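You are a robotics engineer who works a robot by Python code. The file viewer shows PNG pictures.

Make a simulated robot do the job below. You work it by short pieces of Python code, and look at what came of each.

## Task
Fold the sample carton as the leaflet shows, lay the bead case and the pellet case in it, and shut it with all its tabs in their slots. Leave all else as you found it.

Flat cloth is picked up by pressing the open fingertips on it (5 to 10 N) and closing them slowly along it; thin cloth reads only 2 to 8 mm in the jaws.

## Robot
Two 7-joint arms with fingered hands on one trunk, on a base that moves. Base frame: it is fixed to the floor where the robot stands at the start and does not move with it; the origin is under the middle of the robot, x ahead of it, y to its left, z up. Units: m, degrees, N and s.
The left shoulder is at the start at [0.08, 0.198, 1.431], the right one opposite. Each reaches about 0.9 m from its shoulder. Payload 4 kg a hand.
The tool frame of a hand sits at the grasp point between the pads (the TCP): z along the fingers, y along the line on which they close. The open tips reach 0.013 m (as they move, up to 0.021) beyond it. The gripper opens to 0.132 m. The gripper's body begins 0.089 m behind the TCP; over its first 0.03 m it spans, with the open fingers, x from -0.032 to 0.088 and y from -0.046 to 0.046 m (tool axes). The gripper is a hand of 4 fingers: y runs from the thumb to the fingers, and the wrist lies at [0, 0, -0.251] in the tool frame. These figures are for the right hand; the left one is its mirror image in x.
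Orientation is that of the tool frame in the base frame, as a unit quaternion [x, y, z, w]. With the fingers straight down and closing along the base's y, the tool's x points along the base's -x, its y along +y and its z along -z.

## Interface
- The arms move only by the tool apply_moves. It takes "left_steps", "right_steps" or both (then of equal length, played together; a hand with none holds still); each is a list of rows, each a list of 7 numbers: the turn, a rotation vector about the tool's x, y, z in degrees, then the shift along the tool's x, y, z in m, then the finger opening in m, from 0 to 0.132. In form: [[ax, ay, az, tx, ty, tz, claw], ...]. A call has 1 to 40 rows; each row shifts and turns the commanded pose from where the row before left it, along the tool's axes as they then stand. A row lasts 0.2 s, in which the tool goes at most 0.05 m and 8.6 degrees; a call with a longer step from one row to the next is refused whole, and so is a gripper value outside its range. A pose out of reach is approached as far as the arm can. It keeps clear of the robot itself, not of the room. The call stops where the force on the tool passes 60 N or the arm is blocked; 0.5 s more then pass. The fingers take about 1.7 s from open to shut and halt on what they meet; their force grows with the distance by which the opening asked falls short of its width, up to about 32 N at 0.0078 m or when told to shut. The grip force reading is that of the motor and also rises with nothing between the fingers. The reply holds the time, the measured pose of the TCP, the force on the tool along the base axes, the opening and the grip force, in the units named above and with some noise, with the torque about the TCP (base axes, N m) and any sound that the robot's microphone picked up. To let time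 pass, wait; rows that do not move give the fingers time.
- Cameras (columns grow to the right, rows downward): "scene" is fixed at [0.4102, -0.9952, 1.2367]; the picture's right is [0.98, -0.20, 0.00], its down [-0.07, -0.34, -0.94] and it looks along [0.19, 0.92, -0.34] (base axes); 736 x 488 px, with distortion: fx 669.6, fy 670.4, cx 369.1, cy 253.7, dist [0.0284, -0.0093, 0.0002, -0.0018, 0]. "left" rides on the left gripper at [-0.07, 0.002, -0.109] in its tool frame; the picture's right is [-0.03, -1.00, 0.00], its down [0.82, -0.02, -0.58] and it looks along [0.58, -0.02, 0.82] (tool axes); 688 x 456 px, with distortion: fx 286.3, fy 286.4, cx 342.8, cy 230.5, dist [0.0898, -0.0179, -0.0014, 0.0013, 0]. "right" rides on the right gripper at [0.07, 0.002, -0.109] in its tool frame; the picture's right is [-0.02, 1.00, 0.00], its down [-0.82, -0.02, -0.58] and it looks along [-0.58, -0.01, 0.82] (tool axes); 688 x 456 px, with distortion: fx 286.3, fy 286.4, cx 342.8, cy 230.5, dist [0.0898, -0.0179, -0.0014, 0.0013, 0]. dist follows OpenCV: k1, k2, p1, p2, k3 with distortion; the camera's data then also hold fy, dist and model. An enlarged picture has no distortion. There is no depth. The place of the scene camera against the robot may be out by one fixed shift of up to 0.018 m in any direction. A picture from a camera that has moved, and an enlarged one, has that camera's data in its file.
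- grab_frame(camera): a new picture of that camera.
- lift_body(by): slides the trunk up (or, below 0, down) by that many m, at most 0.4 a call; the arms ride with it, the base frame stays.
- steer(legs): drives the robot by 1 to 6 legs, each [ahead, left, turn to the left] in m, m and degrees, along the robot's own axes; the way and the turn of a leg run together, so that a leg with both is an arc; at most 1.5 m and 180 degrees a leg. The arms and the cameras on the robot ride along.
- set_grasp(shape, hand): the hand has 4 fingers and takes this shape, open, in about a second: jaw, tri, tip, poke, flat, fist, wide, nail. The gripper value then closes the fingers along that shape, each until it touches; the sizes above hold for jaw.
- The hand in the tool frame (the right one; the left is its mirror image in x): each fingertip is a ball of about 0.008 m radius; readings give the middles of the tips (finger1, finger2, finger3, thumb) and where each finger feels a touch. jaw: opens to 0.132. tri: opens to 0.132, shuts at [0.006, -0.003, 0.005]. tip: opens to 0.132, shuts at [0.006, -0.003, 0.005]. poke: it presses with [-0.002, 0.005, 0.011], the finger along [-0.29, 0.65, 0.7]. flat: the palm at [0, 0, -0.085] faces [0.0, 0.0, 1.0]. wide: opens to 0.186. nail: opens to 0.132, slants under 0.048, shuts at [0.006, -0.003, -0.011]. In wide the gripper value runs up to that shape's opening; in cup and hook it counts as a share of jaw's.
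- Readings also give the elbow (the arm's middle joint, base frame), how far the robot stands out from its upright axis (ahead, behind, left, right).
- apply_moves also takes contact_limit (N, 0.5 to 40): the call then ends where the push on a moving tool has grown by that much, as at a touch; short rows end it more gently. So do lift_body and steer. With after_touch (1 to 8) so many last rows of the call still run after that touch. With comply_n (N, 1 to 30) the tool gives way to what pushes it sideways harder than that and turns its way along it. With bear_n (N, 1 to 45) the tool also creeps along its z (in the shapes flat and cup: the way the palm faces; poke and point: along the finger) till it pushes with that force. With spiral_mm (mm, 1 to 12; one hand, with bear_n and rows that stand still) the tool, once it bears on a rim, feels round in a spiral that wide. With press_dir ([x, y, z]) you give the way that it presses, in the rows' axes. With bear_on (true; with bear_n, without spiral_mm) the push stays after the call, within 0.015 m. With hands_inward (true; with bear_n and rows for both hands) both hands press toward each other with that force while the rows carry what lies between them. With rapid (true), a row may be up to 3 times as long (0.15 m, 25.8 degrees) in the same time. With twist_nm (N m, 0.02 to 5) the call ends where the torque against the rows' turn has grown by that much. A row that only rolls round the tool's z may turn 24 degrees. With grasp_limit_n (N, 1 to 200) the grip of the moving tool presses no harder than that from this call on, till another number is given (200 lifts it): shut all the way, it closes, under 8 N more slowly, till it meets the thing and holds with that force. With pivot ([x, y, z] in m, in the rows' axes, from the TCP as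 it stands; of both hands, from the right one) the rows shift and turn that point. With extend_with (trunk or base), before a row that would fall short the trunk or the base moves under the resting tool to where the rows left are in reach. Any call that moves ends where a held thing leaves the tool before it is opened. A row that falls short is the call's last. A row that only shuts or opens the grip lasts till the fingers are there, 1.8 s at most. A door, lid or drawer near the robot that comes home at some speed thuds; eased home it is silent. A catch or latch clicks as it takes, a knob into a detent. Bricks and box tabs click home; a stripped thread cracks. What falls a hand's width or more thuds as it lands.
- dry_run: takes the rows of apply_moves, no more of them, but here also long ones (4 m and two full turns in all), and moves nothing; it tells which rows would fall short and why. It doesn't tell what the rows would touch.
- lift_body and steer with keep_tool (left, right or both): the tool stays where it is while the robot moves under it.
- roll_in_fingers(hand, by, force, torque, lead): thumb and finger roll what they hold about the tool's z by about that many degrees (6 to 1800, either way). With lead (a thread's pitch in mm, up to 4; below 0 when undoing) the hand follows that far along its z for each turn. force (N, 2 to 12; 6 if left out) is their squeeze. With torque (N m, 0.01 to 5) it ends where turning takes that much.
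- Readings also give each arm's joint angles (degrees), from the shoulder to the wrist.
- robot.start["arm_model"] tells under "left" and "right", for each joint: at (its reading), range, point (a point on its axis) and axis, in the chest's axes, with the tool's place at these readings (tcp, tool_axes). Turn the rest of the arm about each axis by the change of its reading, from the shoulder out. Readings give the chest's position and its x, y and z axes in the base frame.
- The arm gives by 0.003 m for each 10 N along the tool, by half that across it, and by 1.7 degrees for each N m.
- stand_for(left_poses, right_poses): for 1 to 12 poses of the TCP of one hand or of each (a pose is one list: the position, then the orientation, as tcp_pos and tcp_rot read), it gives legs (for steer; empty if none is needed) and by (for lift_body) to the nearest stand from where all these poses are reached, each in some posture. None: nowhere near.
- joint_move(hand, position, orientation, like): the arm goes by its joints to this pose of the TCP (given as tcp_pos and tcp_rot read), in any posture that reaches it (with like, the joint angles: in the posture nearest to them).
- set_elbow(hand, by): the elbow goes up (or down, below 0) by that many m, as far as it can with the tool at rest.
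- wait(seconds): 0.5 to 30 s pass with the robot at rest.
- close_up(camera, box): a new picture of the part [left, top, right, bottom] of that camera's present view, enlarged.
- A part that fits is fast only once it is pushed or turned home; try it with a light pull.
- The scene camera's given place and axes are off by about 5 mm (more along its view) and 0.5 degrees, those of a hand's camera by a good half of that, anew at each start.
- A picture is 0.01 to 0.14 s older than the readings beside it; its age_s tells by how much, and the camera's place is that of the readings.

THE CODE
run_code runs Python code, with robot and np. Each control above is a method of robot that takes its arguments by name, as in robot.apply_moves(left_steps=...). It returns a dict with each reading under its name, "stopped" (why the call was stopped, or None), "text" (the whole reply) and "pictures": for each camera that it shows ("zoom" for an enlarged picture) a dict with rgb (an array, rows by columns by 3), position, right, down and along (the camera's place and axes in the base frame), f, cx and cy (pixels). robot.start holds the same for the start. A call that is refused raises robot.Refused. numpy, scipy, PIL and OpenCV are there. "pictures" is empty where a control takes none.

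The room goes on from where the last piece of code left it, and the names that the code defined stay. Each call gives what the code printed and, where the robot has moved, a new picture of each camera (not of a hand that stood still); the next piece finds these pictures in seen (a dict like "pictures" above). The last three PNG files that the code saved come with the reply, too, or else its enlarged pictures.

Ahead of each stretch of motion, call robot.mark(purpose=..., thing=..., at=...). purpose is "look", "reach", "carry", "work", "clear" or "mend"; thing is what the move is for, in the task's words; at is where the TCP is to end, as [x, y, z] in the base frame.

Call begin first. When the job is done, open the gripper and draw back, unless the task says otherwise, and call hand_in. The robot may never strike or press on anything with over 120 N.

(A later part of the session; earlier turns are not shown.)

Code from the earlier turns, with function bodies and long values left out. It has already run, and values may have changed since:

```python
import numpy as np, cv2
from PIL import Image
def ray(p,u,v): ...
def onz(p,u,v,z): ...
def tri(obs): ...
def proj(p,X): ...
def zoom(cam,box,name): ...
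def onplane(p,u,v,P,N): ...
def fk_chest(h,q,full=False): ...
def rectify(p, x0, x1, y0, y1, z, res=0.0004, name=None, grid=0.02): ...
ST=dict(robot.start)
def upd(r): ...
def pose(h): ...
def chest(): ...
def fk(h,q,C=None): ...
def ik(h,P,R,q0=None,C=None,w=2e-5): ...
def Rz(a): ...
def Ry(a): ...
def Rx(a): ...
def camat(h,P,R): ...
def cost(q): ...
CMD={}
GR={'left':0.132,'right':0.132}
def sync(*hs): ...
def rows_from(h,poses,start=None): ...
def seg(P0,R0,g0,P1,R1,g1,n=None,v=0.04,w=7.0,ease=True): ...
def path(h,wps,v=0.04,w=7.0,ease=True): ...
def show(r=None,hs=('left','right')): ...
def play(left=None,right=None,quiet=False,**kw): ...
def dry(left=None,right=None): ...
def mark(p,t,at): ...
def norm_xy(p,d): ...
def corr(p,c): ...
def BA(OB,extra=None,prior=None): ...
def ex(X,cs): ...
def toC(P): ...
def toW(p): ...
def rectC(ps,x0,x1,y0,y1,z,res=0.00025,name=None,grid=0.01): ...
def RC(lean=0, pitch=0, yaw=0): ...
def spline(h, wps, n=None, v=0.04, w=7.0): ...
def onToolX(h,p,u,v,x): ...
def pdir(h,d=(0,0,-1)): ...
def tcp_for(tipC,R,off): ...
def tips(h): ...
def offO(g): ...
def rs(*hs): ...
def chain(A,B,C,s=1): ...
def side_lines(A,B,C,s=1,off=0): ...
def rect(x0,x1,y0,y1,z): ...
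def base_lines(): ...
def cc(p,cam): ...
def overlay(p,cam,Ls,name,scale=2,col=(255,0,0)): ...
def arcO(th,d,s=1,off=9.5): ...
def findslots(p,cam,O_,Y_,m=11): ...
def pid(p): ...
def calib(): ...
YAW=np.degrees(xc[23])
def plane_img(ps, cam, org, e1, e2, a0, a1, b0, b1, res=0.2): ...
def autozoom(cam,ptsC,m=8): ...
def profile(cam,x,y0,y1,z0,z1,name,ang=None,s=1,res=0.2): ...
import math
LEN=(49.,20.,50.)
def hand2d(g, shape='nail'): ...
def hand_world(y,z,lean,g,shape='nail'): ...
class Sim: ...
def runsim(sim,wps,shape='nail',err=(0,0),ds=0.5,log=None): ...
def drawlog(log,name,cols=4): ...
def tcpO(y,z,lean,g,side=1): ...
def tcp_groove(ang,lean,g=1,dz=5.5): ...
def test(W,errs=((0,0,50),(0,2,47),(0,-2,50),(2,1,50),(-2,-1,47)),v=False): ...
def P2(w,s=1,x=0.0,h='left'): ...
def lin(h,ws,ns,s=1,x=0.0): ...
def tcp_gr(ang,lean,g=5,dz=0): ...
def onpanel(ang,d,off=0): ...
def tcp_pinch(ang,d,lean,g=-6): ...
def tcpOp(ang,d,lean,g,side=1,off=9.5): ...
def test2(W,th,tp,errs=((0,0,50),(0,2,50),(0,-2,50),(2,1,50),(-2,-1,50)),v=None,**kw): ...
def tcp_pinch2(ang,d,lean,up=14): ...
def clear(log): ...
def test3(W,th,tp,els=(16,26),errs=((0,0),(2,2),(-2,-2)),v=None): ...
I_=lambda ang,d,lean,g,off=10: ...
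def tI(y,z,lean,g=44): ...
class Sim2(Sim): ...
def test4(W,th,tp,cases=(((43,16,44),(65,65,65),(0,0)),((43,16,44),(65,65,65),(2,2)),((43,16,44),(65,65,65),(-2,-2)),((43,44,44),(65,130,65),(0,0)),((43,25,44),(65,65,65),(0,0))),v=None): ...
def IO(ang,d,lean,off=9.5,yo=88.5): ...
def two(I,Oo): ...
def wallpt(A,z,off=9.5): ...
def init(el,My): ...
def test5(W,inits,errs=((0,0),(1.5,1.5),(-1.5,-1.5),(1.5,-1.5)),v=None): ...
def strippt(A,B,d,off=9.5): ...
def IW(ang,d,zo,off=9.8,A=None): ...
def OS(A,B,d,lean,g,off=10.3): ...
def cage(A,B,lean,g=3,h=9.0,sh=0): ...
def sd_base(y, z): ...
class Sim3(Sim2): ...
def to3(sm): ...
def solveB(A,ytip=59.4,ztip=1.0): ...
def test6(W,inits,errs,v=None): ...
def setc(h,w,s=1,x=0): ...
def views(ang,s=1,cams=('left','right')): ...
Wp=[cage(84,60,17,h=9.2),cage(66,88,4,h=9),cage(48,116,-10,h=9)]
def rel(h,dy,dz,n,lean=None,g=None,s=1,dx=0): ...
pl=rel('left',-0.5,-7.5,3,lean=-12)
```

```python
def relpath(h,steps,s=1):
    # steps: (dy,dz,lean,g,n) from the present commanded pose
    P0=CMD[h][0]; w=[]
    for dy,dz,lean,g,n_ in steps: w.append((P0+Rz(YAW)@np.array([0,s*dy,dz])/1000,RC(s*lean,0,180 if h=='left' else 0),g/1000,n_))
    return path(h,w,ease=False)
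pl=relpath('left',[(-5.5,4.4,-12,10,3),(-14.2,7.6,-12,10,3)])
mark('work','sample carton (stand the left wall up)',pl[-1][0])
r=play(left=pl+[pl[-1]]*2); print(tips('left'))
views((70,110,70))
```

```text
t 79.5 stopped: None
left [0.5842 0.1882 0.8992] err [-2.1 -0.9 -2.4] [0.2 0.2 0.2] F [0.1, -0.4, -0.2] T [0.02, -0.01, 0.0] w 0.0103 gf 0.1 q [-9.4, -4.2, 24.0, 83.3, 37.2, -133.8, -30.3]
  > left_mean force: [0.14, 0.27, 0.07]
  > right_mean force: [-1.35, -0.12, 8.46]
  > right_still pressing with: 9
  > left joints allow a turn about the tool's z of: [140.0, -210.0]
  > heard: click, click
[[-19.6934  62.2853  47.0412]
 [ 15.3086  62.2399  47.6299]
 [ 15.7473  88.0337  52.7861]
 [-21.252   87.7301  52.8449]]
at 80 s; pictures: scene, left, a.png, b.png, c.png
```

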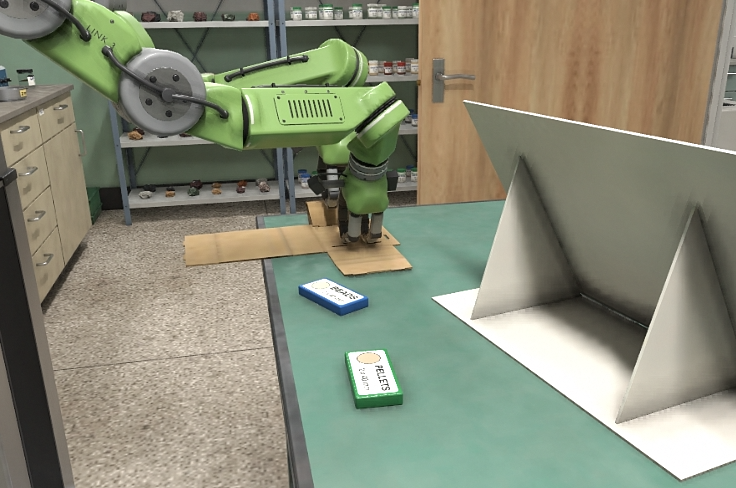

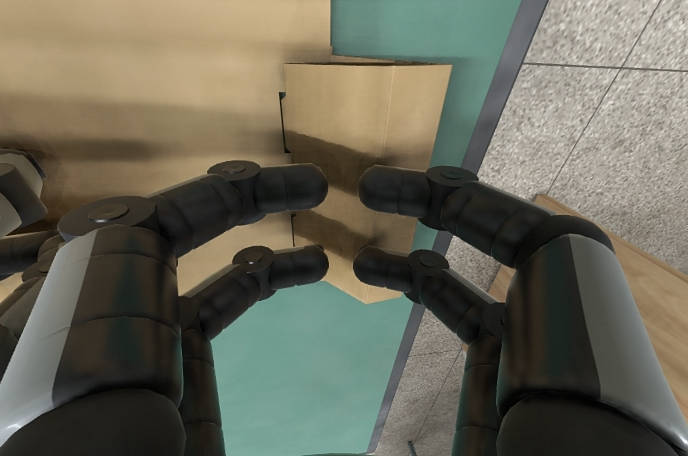

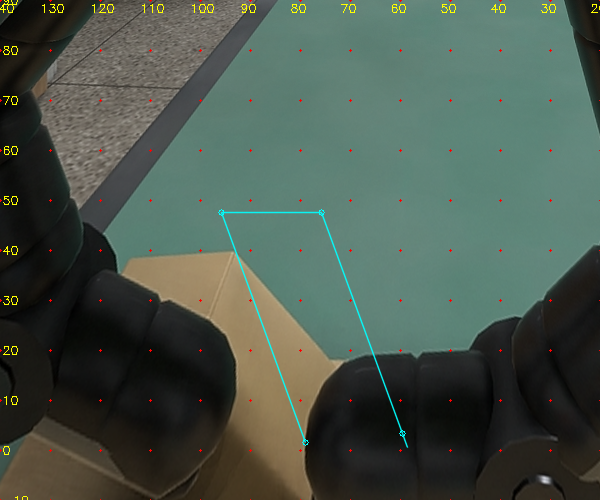

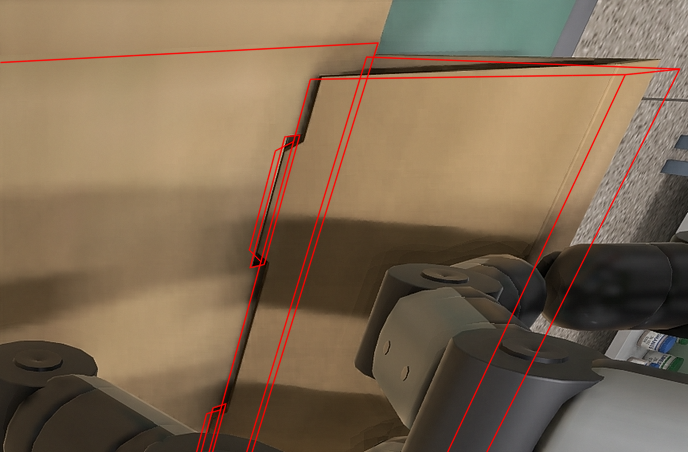

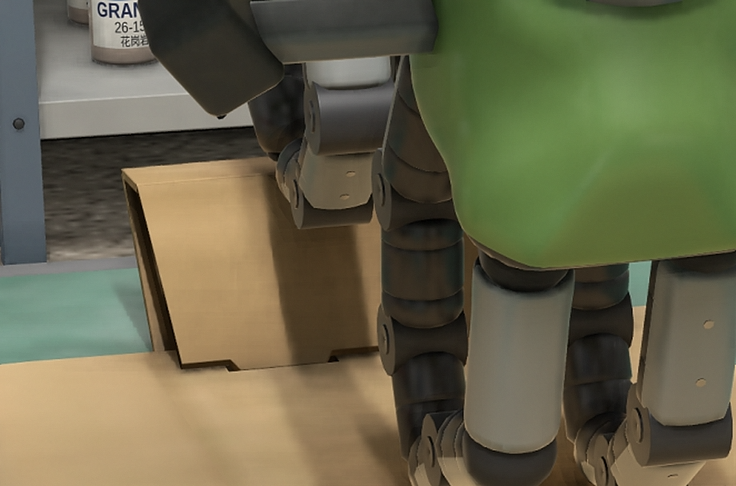

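```python
def Oon(A,d,lean,g,off=9.5):
    a=math.radians(A); p=np.array([79,1.5])+d*np.array([math.cos(a),math.sin(a)])+off*np.array([math.sin(a),-math.cos(a)])
    return tcpO(p[0],p[1],lean,g)
rs('left')
Wa=[tcpO(108,55,5,26),tcpO(126,42,20,32),Oon(45,41,22,30,off=11.5)]
print(np.round(Wa,1).tolist())
pl=spline('left',[P2(w) for w in Wa],v=0.012)
mark('reach','sample carton (left wall)',pl[-1][0])
r=play(left=pl); print(tips('left'))
rs('left')
We=[Oon(A_,41,22*(90-A_)/45,29) for A_ in(50,56,62)]
pl=lin('left',We,[2,2,2])
mark('work','sample carton (stand the left wall up)',pl[-1][0])
r=play(left=pl+[pl[-1]]*2,contact_limit=8); print(tips('left')); show(None,['right'])
views((62,118,62))
```

```text
[[86.1, 45.9, 5.0, 26.0], [99.7, 39.9, 20.0, 32.0], [90.7, 20.8, 22.0, 30.0]]
t 81.4 stopped: None
left [0.5873 0.2026 0.8827] err [1.8 1.  1.9] [-0.2  0.1 -0.1] F [-0.2, -0.8, -0.5] T [-0.02, -0.01, 0.01] w 0.0304 gf 0.0 q [14.7, -3.7, 22.6, 78.9, 67.0, -126.7, -52.4]
  > right_still pressing with: 9
  > left joints allow a turn about the tool's z of: [120.0, -240.0]
[[-16.0902  74.2611  41.6778]
 [ 20.1078  73.8676  40.9775]
 [ 19.6091 116.6811  23.8805]
 [-16.3891 117.8703  24.1485]]
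t 83.5 stopped: None
left [0.5857 0.1934 0.8875] err [-0.3  0.3 -0.4] [-0.2  0.1  0. ] F [0.7, 6.6, -1.6] T [-0.1, -0.01, 0.01] w 0.0303 gf 0.0 q [8.4, -5.8, 24.3, 82.2, 59.3, -127.1, -46.8]
  > left_mean force: [-0.35, 6.48, -1.4]
  > left_touch: [-, -, [0.0181, -0.0165, -0.0138], [-0.0181, -0.0166, -0.0131]]
  > right_mean force: [0.0, -3.19, 9.79]
  > right_still pressing with: 9
  > left joints allow a turn about the tool's z of: [130.0, -230.0]
[[-18.2773  62.6246  43.7894]
 [ 17.222   63.6614  43.671 ]
 [ 17.3767 107.1986  32.2743]
 [-18.6231 108.2952  32.6896]]
right [0.5973 0.066  0.8763] err [ 1.8 -1.1 -1.8] [ 0. -0. -0.] F [0.6, -4.1, 9.1] T [-0.04, 0.08, 0.05] w 0.0001 gf 32.1 q [-18.9, -4.4, 41.7, 49.8, 58.9, -96.7, -50.4]
at 83 s; pictures: scene, left, a.png, b.png, c.png
```

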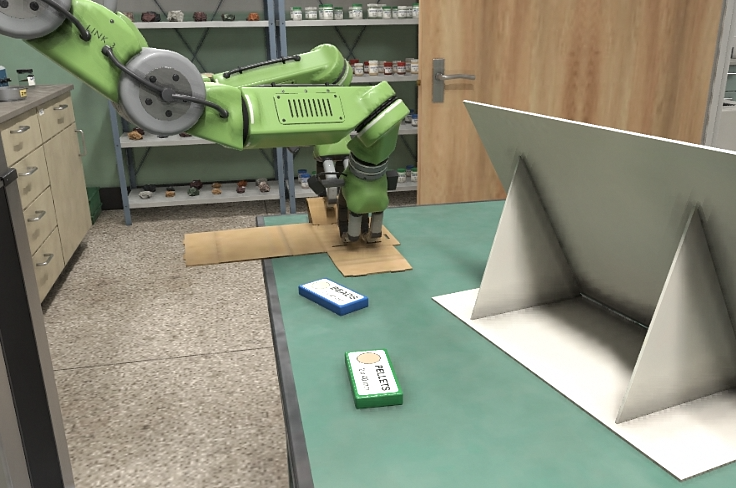

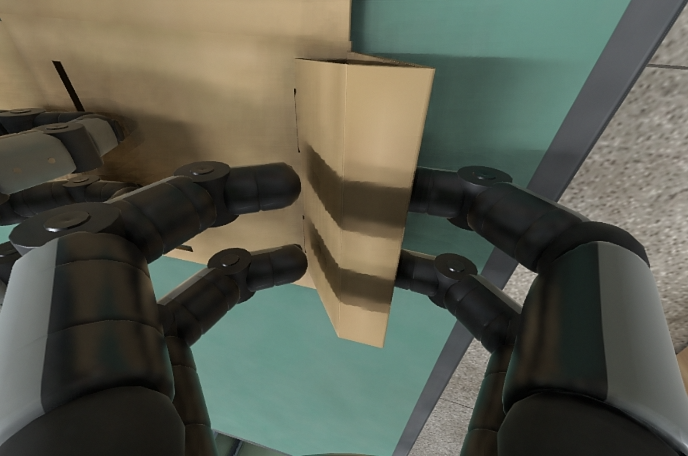

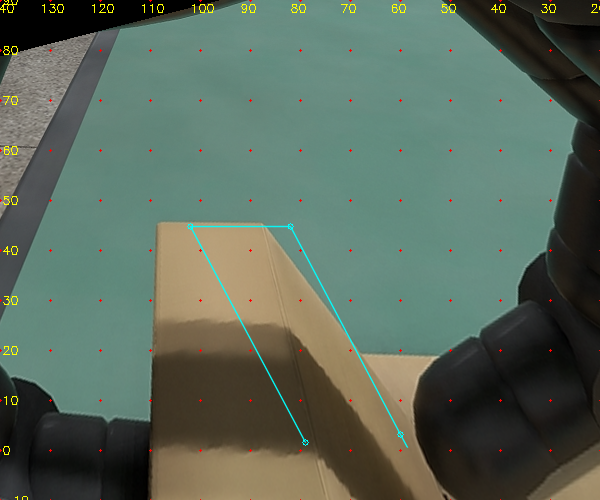

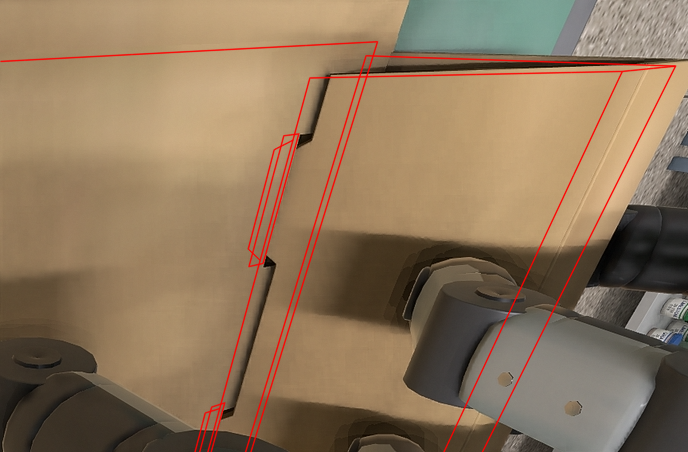

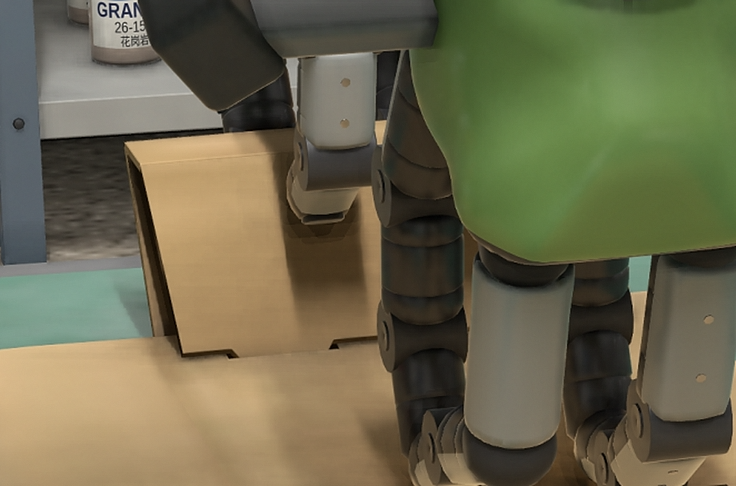

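```python
rs('right')
mark('work','sample carton (hold the base)',pose('right')[0])
r=play(right=path('right',[(None,None,None,6)]),bear_n=22,press_dir=pdir('right'),bear_on=True); show(None,['left'])
print(tips('left'))
views((55,124,55))
z=zoom('left',[270,30,450,170],'d.png')
```

```text
t 85.1 stopped: None
right [0.5973 0.0661 0.8753] err [ 0.   0.1 -1. ] [ 0.2 -0.4  0.1] F [-4.3, -4.1, 21.9] T [-0.04, 0.17, 0.03] w 0.0002 gf 31.9 q [-18.7, -3.9, 41.1, 49.4, 58.8, -96.1, -51.2]
  > left_mean force: [1.27, 6.26, -2.45]
  > left_touch: [-, -, [0.0181, -0.0171, -0.0129], [-0.0183, -0.017, -0.0131]]
  > right_mean force: [-3.75, -4.72, 19.54]
  > right_still pressing with: 22
  > right joints allow a turn about the tool's z of: [240.0, -120.0]
left [0.586  0.1941 0.8881] err [-0.   1.   0.2] [-0.2  0.1  0. ] F [1.5, 5.4, -3.1] T [-0.09, -0.01, 0.0] w 0.0285 gf 0.1 q [8.4, -5.6, 24.2, 82.0, 59.2, -126.9, -47.0]
[[-17.932   63.3034  44.3894]
 [ 17.5673  64.3401  44.271 ]
 [ 17.3238 106.5663  33.4057]
 [-17.9766 107.2519  33.4063]]
at 85 s; pictures: scene, b.png, c.png, d.png
```

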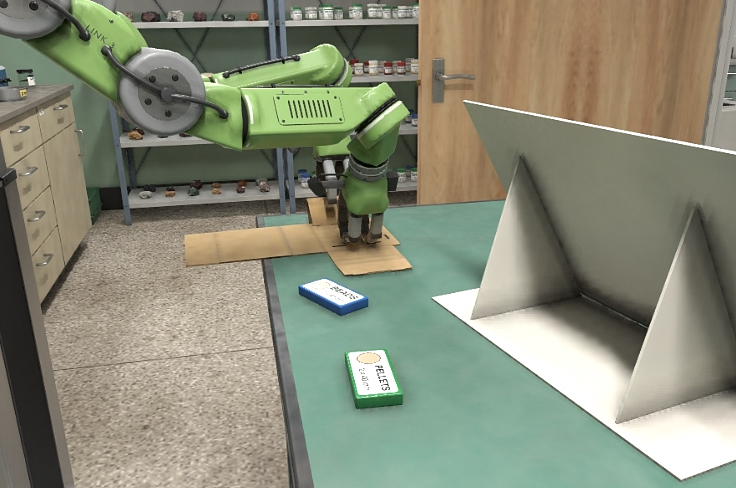

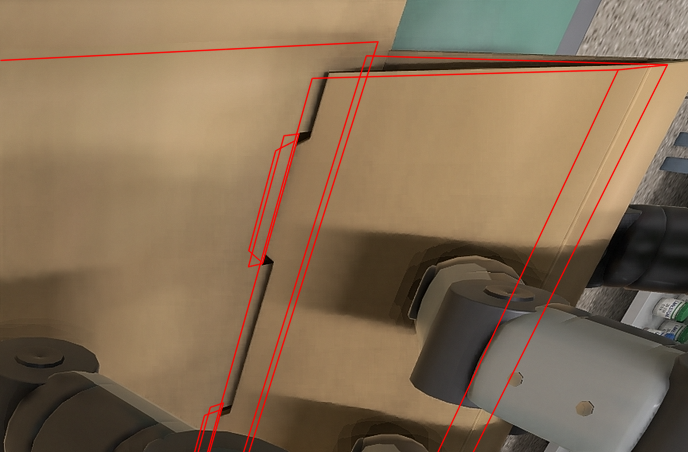

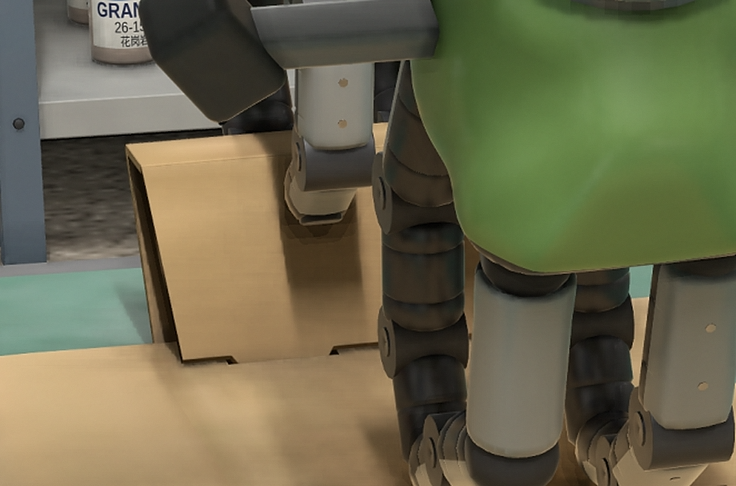

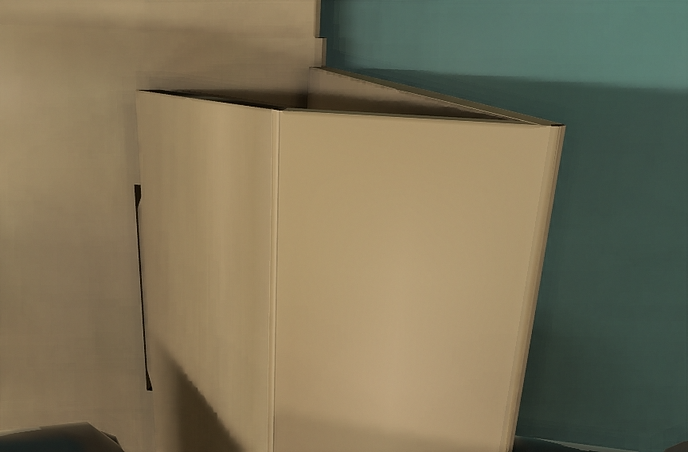

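```python
We=[Oon(A_,41,22*(90-A_)/45,29) for A_ in(68,74)]
pl=lin('left',We,[2,2])
mark('work','sample carton (stand the left wall up)',pl[-1][0])
r=play(left=pl+[pl[-1]]*2,contact_limit=7); print(tips('left')); show(None,['right'])
views((68,112,68))
```

```text
t 86.5 stopped: None
left [0.5846 0.1878 0.8904] err [-1.9  1.2 -0.1] [-0.2 -0.2 -0.1] F [3.1, 5.9, -3.2] T [-0.1, 0.04, -0.05] w 0.0288 gf 0.0 q [3.6, -6.5, 25.0, 83.5, 53.5, -127.2, -43.2]
  > left_mean force: [2.78, 6.88, -3.47]
  > left_touch: [-, -, [0.0171, -0.0171, -0.0124], [-0.0176, -0.0172, -0.0115]]
  > right_mean force: [-5.01, -4.61, 23.11]
  > right_still pressing with: 22
  > left joints allow a turn about the tool's z of: [130.0, -220.0]
[[-19.864   55.5852  44.4733]
 [ 15.6369  56.5559  44.6556]
 [ 15.8223 100.5217  37.0327]
 [-20.3815 100.8509  38.1794]]
right [0.5975 0.066  0.8753] err [ 0.2  0.  -1. ] [ 0.2 -0.3  0. ] F [-5.4, -4.5, 22.4] T [0.0, 0.14, 0.12] w 0.0001 gf 32.1 q [-18.7, -3.8, 41.1, 49.3, 58.9, -96.2, -51.3]
at 87 s; pictures: scene, left, a.png, b.png, c.png
```

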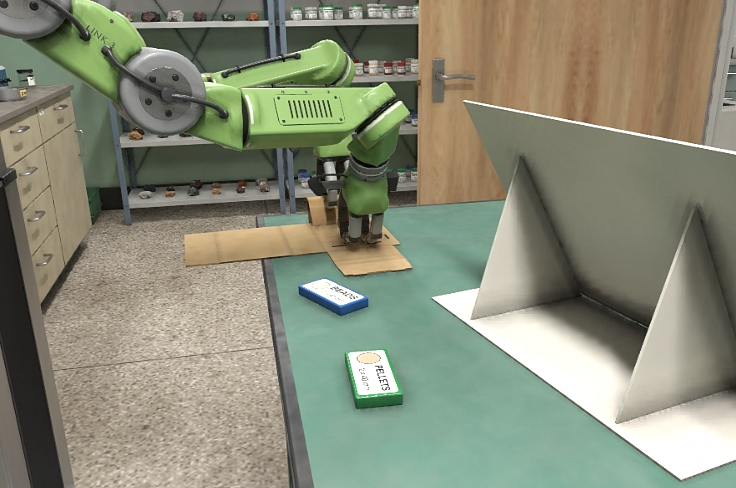

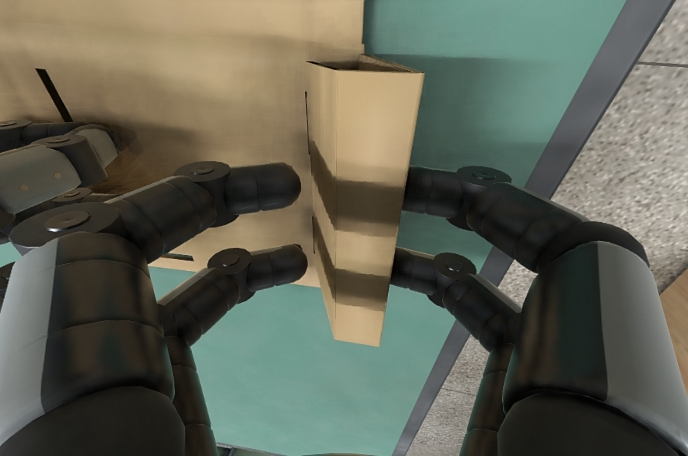

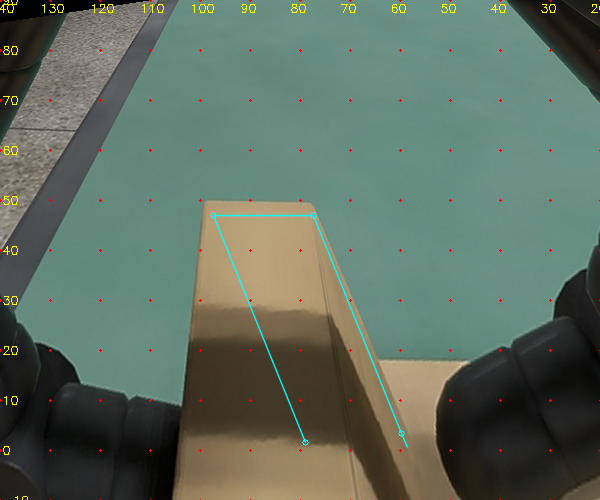

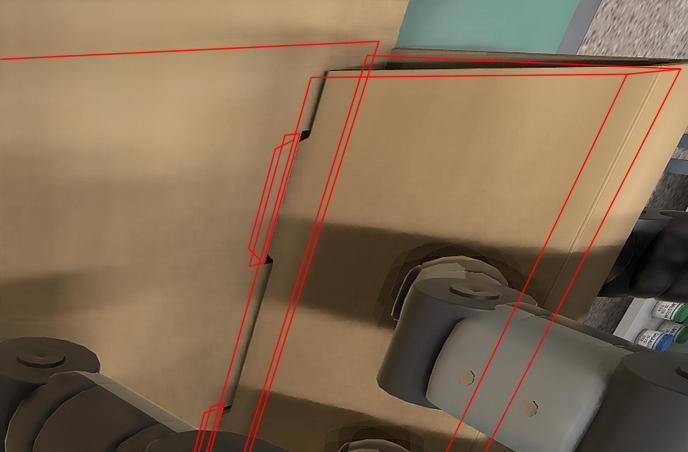

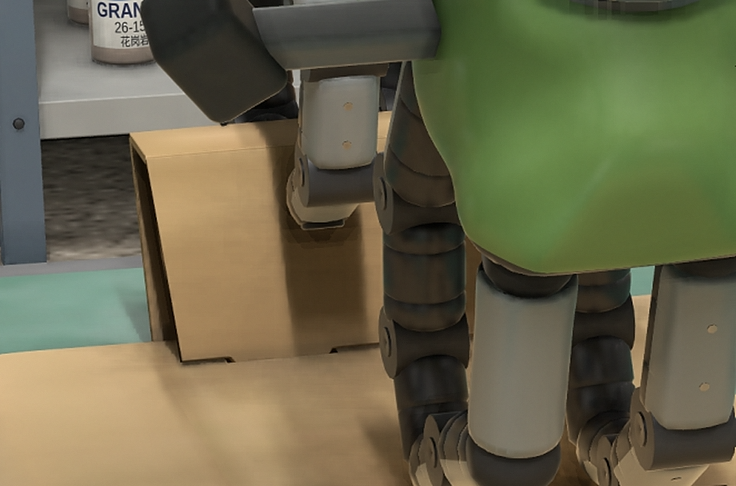

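```python
We=[Oon(A_,41,max(0,22*(90-A_)/45),29) for A_ in(82,90,97)]
pl=lin('left',We,[2,2,2])
r=play(left=pl+[pl[-1]]*2,contact_limit=8); print(tips('left')); show(None,['right'])
views((90,90,90))
```

```text
t 88.3 stopped: None
left [0.5857 0.1739 0.8918] err [-1.7  2.  -0.6] [-0.3  0.1  0. ] F [2.9, 9.3, -3.1] T [-0.13, 0.03, -0.07] w 0.0291 gf 0.1 q [-3.7, -5.9, 25.6, 82.8, 46.3, -128.5, -36.6]
  > left_mean force: [2.43, 8.53, -2.47]
  > left_touch: [-, -, [0.0177, -0.0171, -0.0115], [-0.0176, -0.0178, -0.0115]]
  > right_mean force: [-5.41, -4.68, 21.66]
  > right_still pressing with: 22
  > left joints allow a turn about the tool's z of: [140.0, -210.0]
[[-19.5707  39.9132  42.977 ]
 [ 15.9293  40.9244  43.093 ]
 [ 16.4171  86.1267  43.3237]
 [-20.184   85.6128  42.8072]]
right [0.5975 0.0659 0.8752] err [ 0.2 -0.1 -1.1] [ 0.2 -0.3  0. ] F [-5.3, -5.8, 21.6] T [-0.06, 0.14, 0.07] w 0.0001 gf 32.1 q [-18.6, -3.8, 41.1, 49.4, 58.9, -96.2, -51.3]
at 88 s; pictures: scene, left, a.png, b.png, c.png
```

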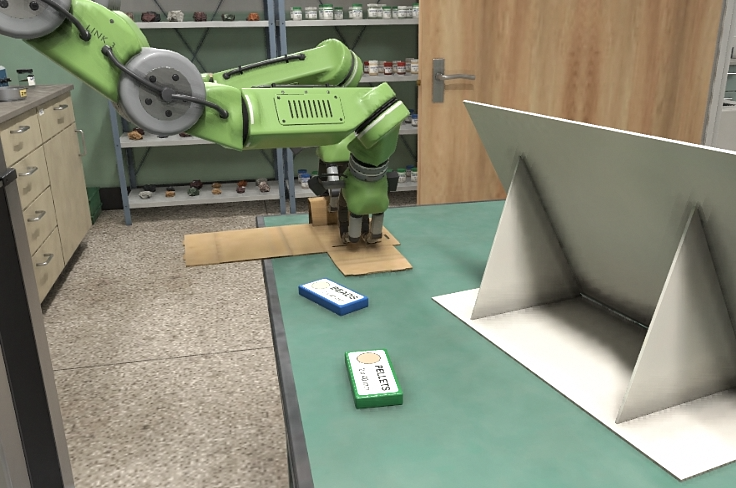

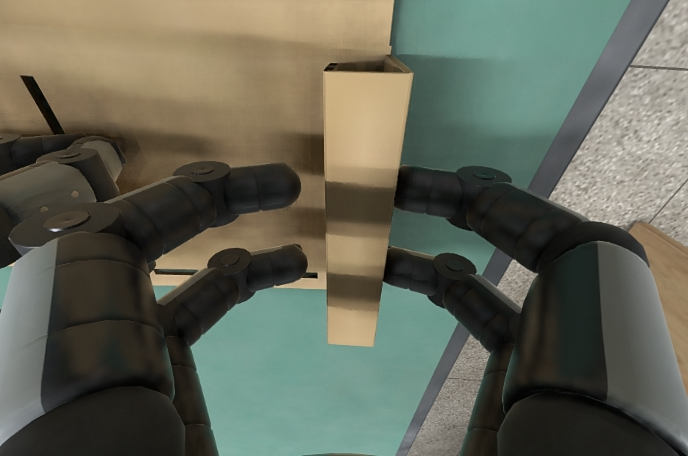

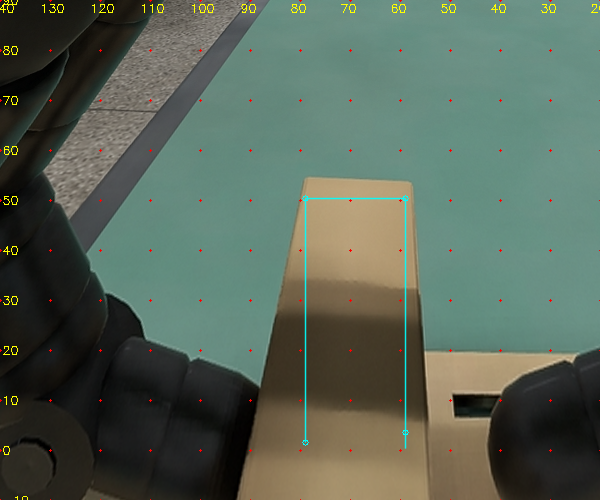

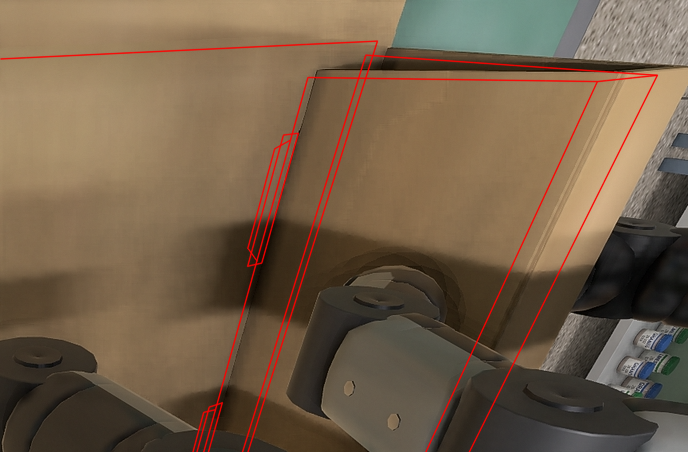

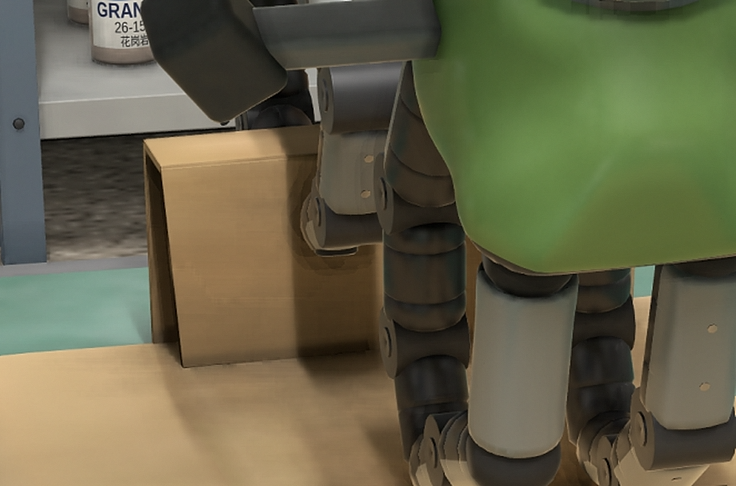

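```python
import inspect
for c in ['scene','left','right']:
    p=robot.grab_frame(camera=c)['pictures'][c]
    Image.fromarray(p['rgb']).resize((p['rgb'].shape[1]*3//2,p['rgb'].shape[0]*3//2)).save(c+'.png')
```

```text
at 88 s; pictures: scene.png, left.png, right.png
```

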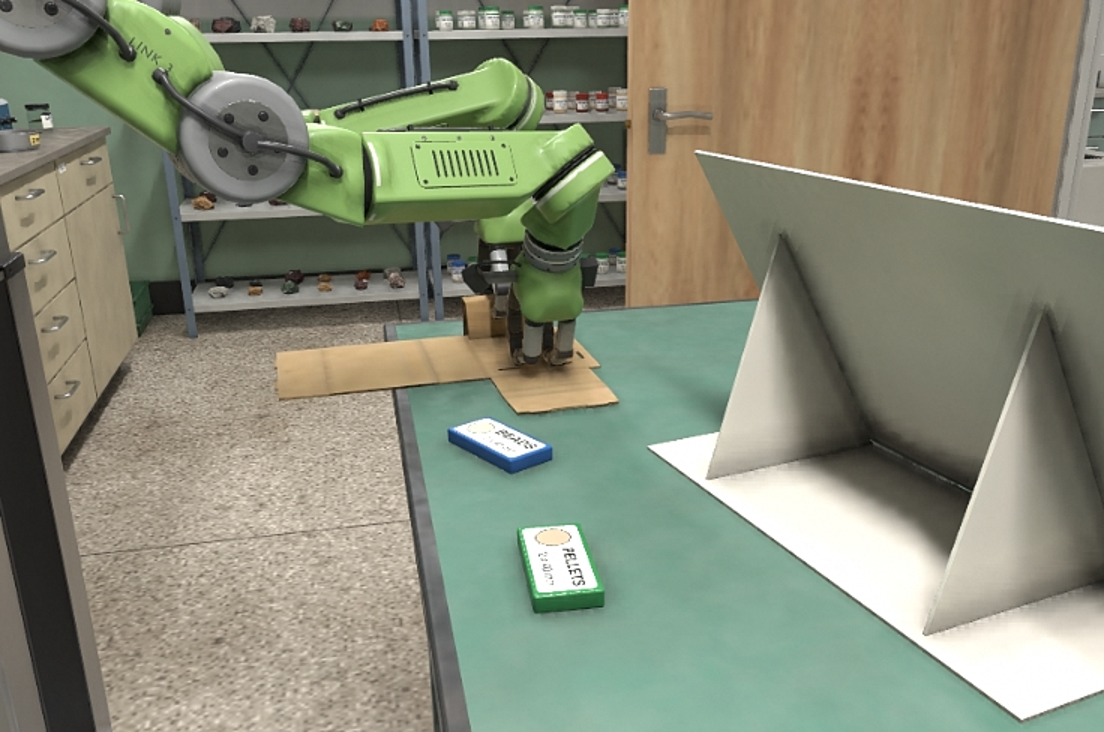

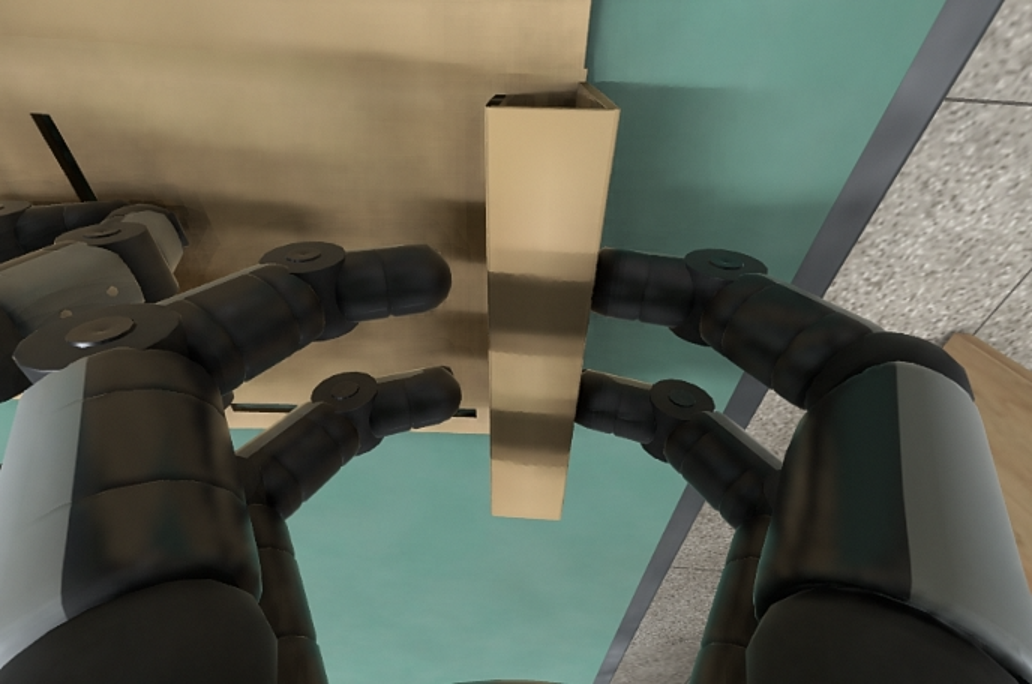

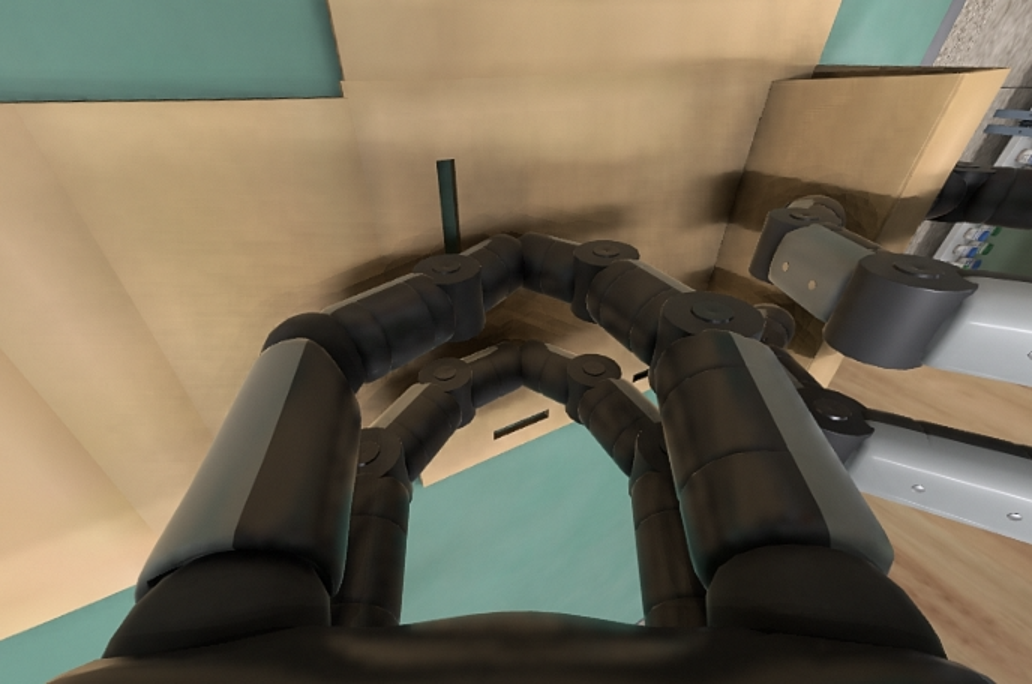

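```python
print(LEN)
show()
print(ST.keys())
for n in ['W0','W0b','W2','W3','WP','WQ','WR','WS','WW','WY','Wc','Wp','Wa','We']:
    try: print(n,np.round(np.array(globals()[n],float),1).tolist())
    except Exception as e: print(n,globals()[n])
```

```text
(49.0, 20.0, 50.0)
left [0.5857 0.1739 0.8918] err [-1.7  2.  -0.6] [-0.3  0.1  0. ] F [2.9, 9.3, -3.1] T [-0.13, 0.03, -0.07] w 0.0291 gf 0.1 q [-3.7, -5.9, 25.6, 82.8, 46.3, -128.5, -36.6]
right [0.5975 0.0659 0.8752] err [ 0.2 -0.1 -1.1] [ 0.2 -0.3  0. ] F [-5.3, -5.8, 21.6] T [-0.06, 0.14, 0.07] w 0.0001 gf 32.1 q [-18.6, -3.8, 41.1, 49.4, 58.9, -96.2, -51.3]
dict_keys(['stopped', 'text', 't', 'left_tcp_pos', 'left_tcp_rot', 'left_ft_force', 'left_wrist_torque', 'left_grip_width', 'left_grasp_force', 'left_shape', 'left_fingertips', 'left_joint angles', 'left_elbow', 'right_tcp_pos', 'right_tcp_rot', 'right_ft_force', 'right_wrist_torque', 'right_grip_width', 'right_grasp_force', 'right_shape', 'right_fingertips', 'right_joint angles', 'right_elbow', 'trunk travel left (down, up)', 'robot x, y, heading', 'stands out', 'chest position', 'chest axes', 'pictures', 'arm_model', "left joints allow a turn about the tool's z of", "right joints allow a turn about the tool's z of", 'stopped in row 5 (right hand)', 'right_still pressing with', 'left_mean force', 'right_mean force', 'left_touch', 'stopped in row 10 (left hand)', 'stopped in row 5 (left hand)', 'heard'])
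W0 [[36.7, 98.3, 13.0, 44.0], [51.0, 102.7, -5.0, 14.0], [58.2, 109.8, -12.0, -2.5]]
W0b [[36.7, 98.3, 13.0, 44.0], [51.7, 98.0, -8.0, 14.0], [60.0, 103.5, -18.0, -2.5]]
W2 [[78.2, 99.3, -30.0, 5.0], [93.7, 91.8, -33.0, 5.0]]
W3 [[94.5, 87.5, -33.0, 0.0], [101.2, 82.1, -35.0, 0.0], [118.2, 68.7, -38.0, 0.0], [129.8, 50.1, -40.0, 0.0]]
WP [[93.3, 91.2, -33.0, 5.0], [99.3, 84.4, -34.0, -6.0], [116.4, 71.1, -38.0, -6.0], [130.7, 47.2, -41.0, -6.0], [116.4, 50.4, -34.0, 26.0], [61.8, 68.8, -15.0, 30.0], [22.5, 67.4, 0.0, 30.0], [0.8, 57.1, 10.0, 26.0], [29.6, 95.6, 18.0, 34.0], [79.6, 77.3, 22.0, 44.0], [59.0, 50.9, 20.0, 44.0], [56.9, 27.4, 14.0, 44.0], [66.0, 12.7, 8.0, 44.0], [71.6, 8.4, 3.0, 36.0], [69.1, 6.3, 0.0, 22.0]]
WQ [[128.3, 51.0, -40.0, -4.0], [110.4, 54.6, -33.0, 24.0], [72.3, 64.5, -20.0, 28.0], [43.4, 67.0, -6.0, 22.0], [25.3, 61.1, 3.0, 12.0], [50.1, 87.3, 12.0, 30.0], [93.1, 74.4, 22.0, 44.0], [66.9, 52.3, 20.0, 44.0], [61.5, 32.1, 13.0, 44.0], [65.8, 17.8, 6.0, 40.0], [68.2, 11.4, 2.0, 29.0], [68.5, 9.5, 0.0, 22.0]]
WR [[128.3, 51.0, -40.0, -4.0], [108.7, 53.5, -33.0, 28.0], [65.9, 64.7, -15.0, 38.0], [22.8, 72.7, 11.0, 40.0], [51.3, 96.8, 20.0, 44.0]]
WS [[53.9, 94.8, 20.0, 44.0], [80.0, 101.0, 23.0, 44.0], [102.0, 93.0, 24.0, 44.0], [102.6, 78.9, 24.0, 44.0], [71.9, 65.9, 22.0, 44.0], [68.6, 55.8, 19.0, 44.0], [68.8, 46.8, 17.0, 44.0]]
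WW [[57.1, 41.4, 17.3, 29.3], [58.7, 31.8, 12.9, 33.7], [61.7, 21.3, 7.7, 32.2]]
WY [[63.1, 20.9, 7.7, 32.2], [68.2, 36.2, -10.2, 29.2], [67.4, 45.3, -12.5, 20.9], [63.8, 49.4, -20.1, 11.7], [66.8, 45.4, -20.1, 11.7], [67.9, 41.9, -15.1, 10.9], [70.4, 42.9, -23.6, 18.9], [71.7, 36.0, -16.8, 28.9], [67.7, 19.0, -5.1, 28.7], [68.0, 11.5, -1.4, 25.5], [69.0, 9.0, -0.0, 23.0], [69.0, 6.0, -0.0, 22.0]]
Wc [[64.0, 62.0, 40.8, 7.2], [63.6, 66.2, 35.0, 3.0]]
Wp [[67.4, 60.3, 17.0, 3.0], [80.8, 53.0, 4.0, 3.0], [92.9, 41.5, -10.0, 3.0]]
Wa [[86.1, 45.9, 5.0, 26.0], [99.7, 39.9, 20.0, 32.0], [90.7, 20.8, 22.0, 30.0]]
We [[70.9, 31.3, 3.9, 29.0], [66.0, 31.5, 0.0, 29.0], [60.9, 32.4, 0.0, 29.0]]
at 88 s; pictures: none, as the robot has not moved
```

```python
rs('left'); print(toC(CMD['left'][0])*1000)
Pt=toW([-0.001,0.069,0.031])
mark('reach','left side wall of the carton',Pt)
r=play(left=path('left',[(Pt,RC(0,0,180),0.033,3)]))
print(tips('left').round(1))
profile('left',-56,120,20,-10,70,'a.png',(90,90,90))
profile('left',56,120,20,-10,70,'b.png',(90,90,90))
```

```text
[-1.6018 63.0526 31.8   ]
t 90.0 stopped: None
left [0.586  0.1777 0.8923] err [ 0.1 -2.2  1.3] [ 0.3 -0.1  0. ] F [-0.3, 0.3, 0.1] T [-0.02, 0.04, -0.01] w 0.0323 gf 0.1 q [-3.1, -5.9, 25.5, 82.8, 45.8, -128.4, -37.3]
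  > right_still pressing with: 22
  > left joints allow a turn about the tool's z of: [130.0, -210.0]
[[-19.4  42.3  42.6]
 [ 16.8  42.9  41.9]
 [ 17.1  89.8  43.3]
 [-21.   92.5  43.7]]
at 90 s; pictures: scene, left, a.png, b.png
```

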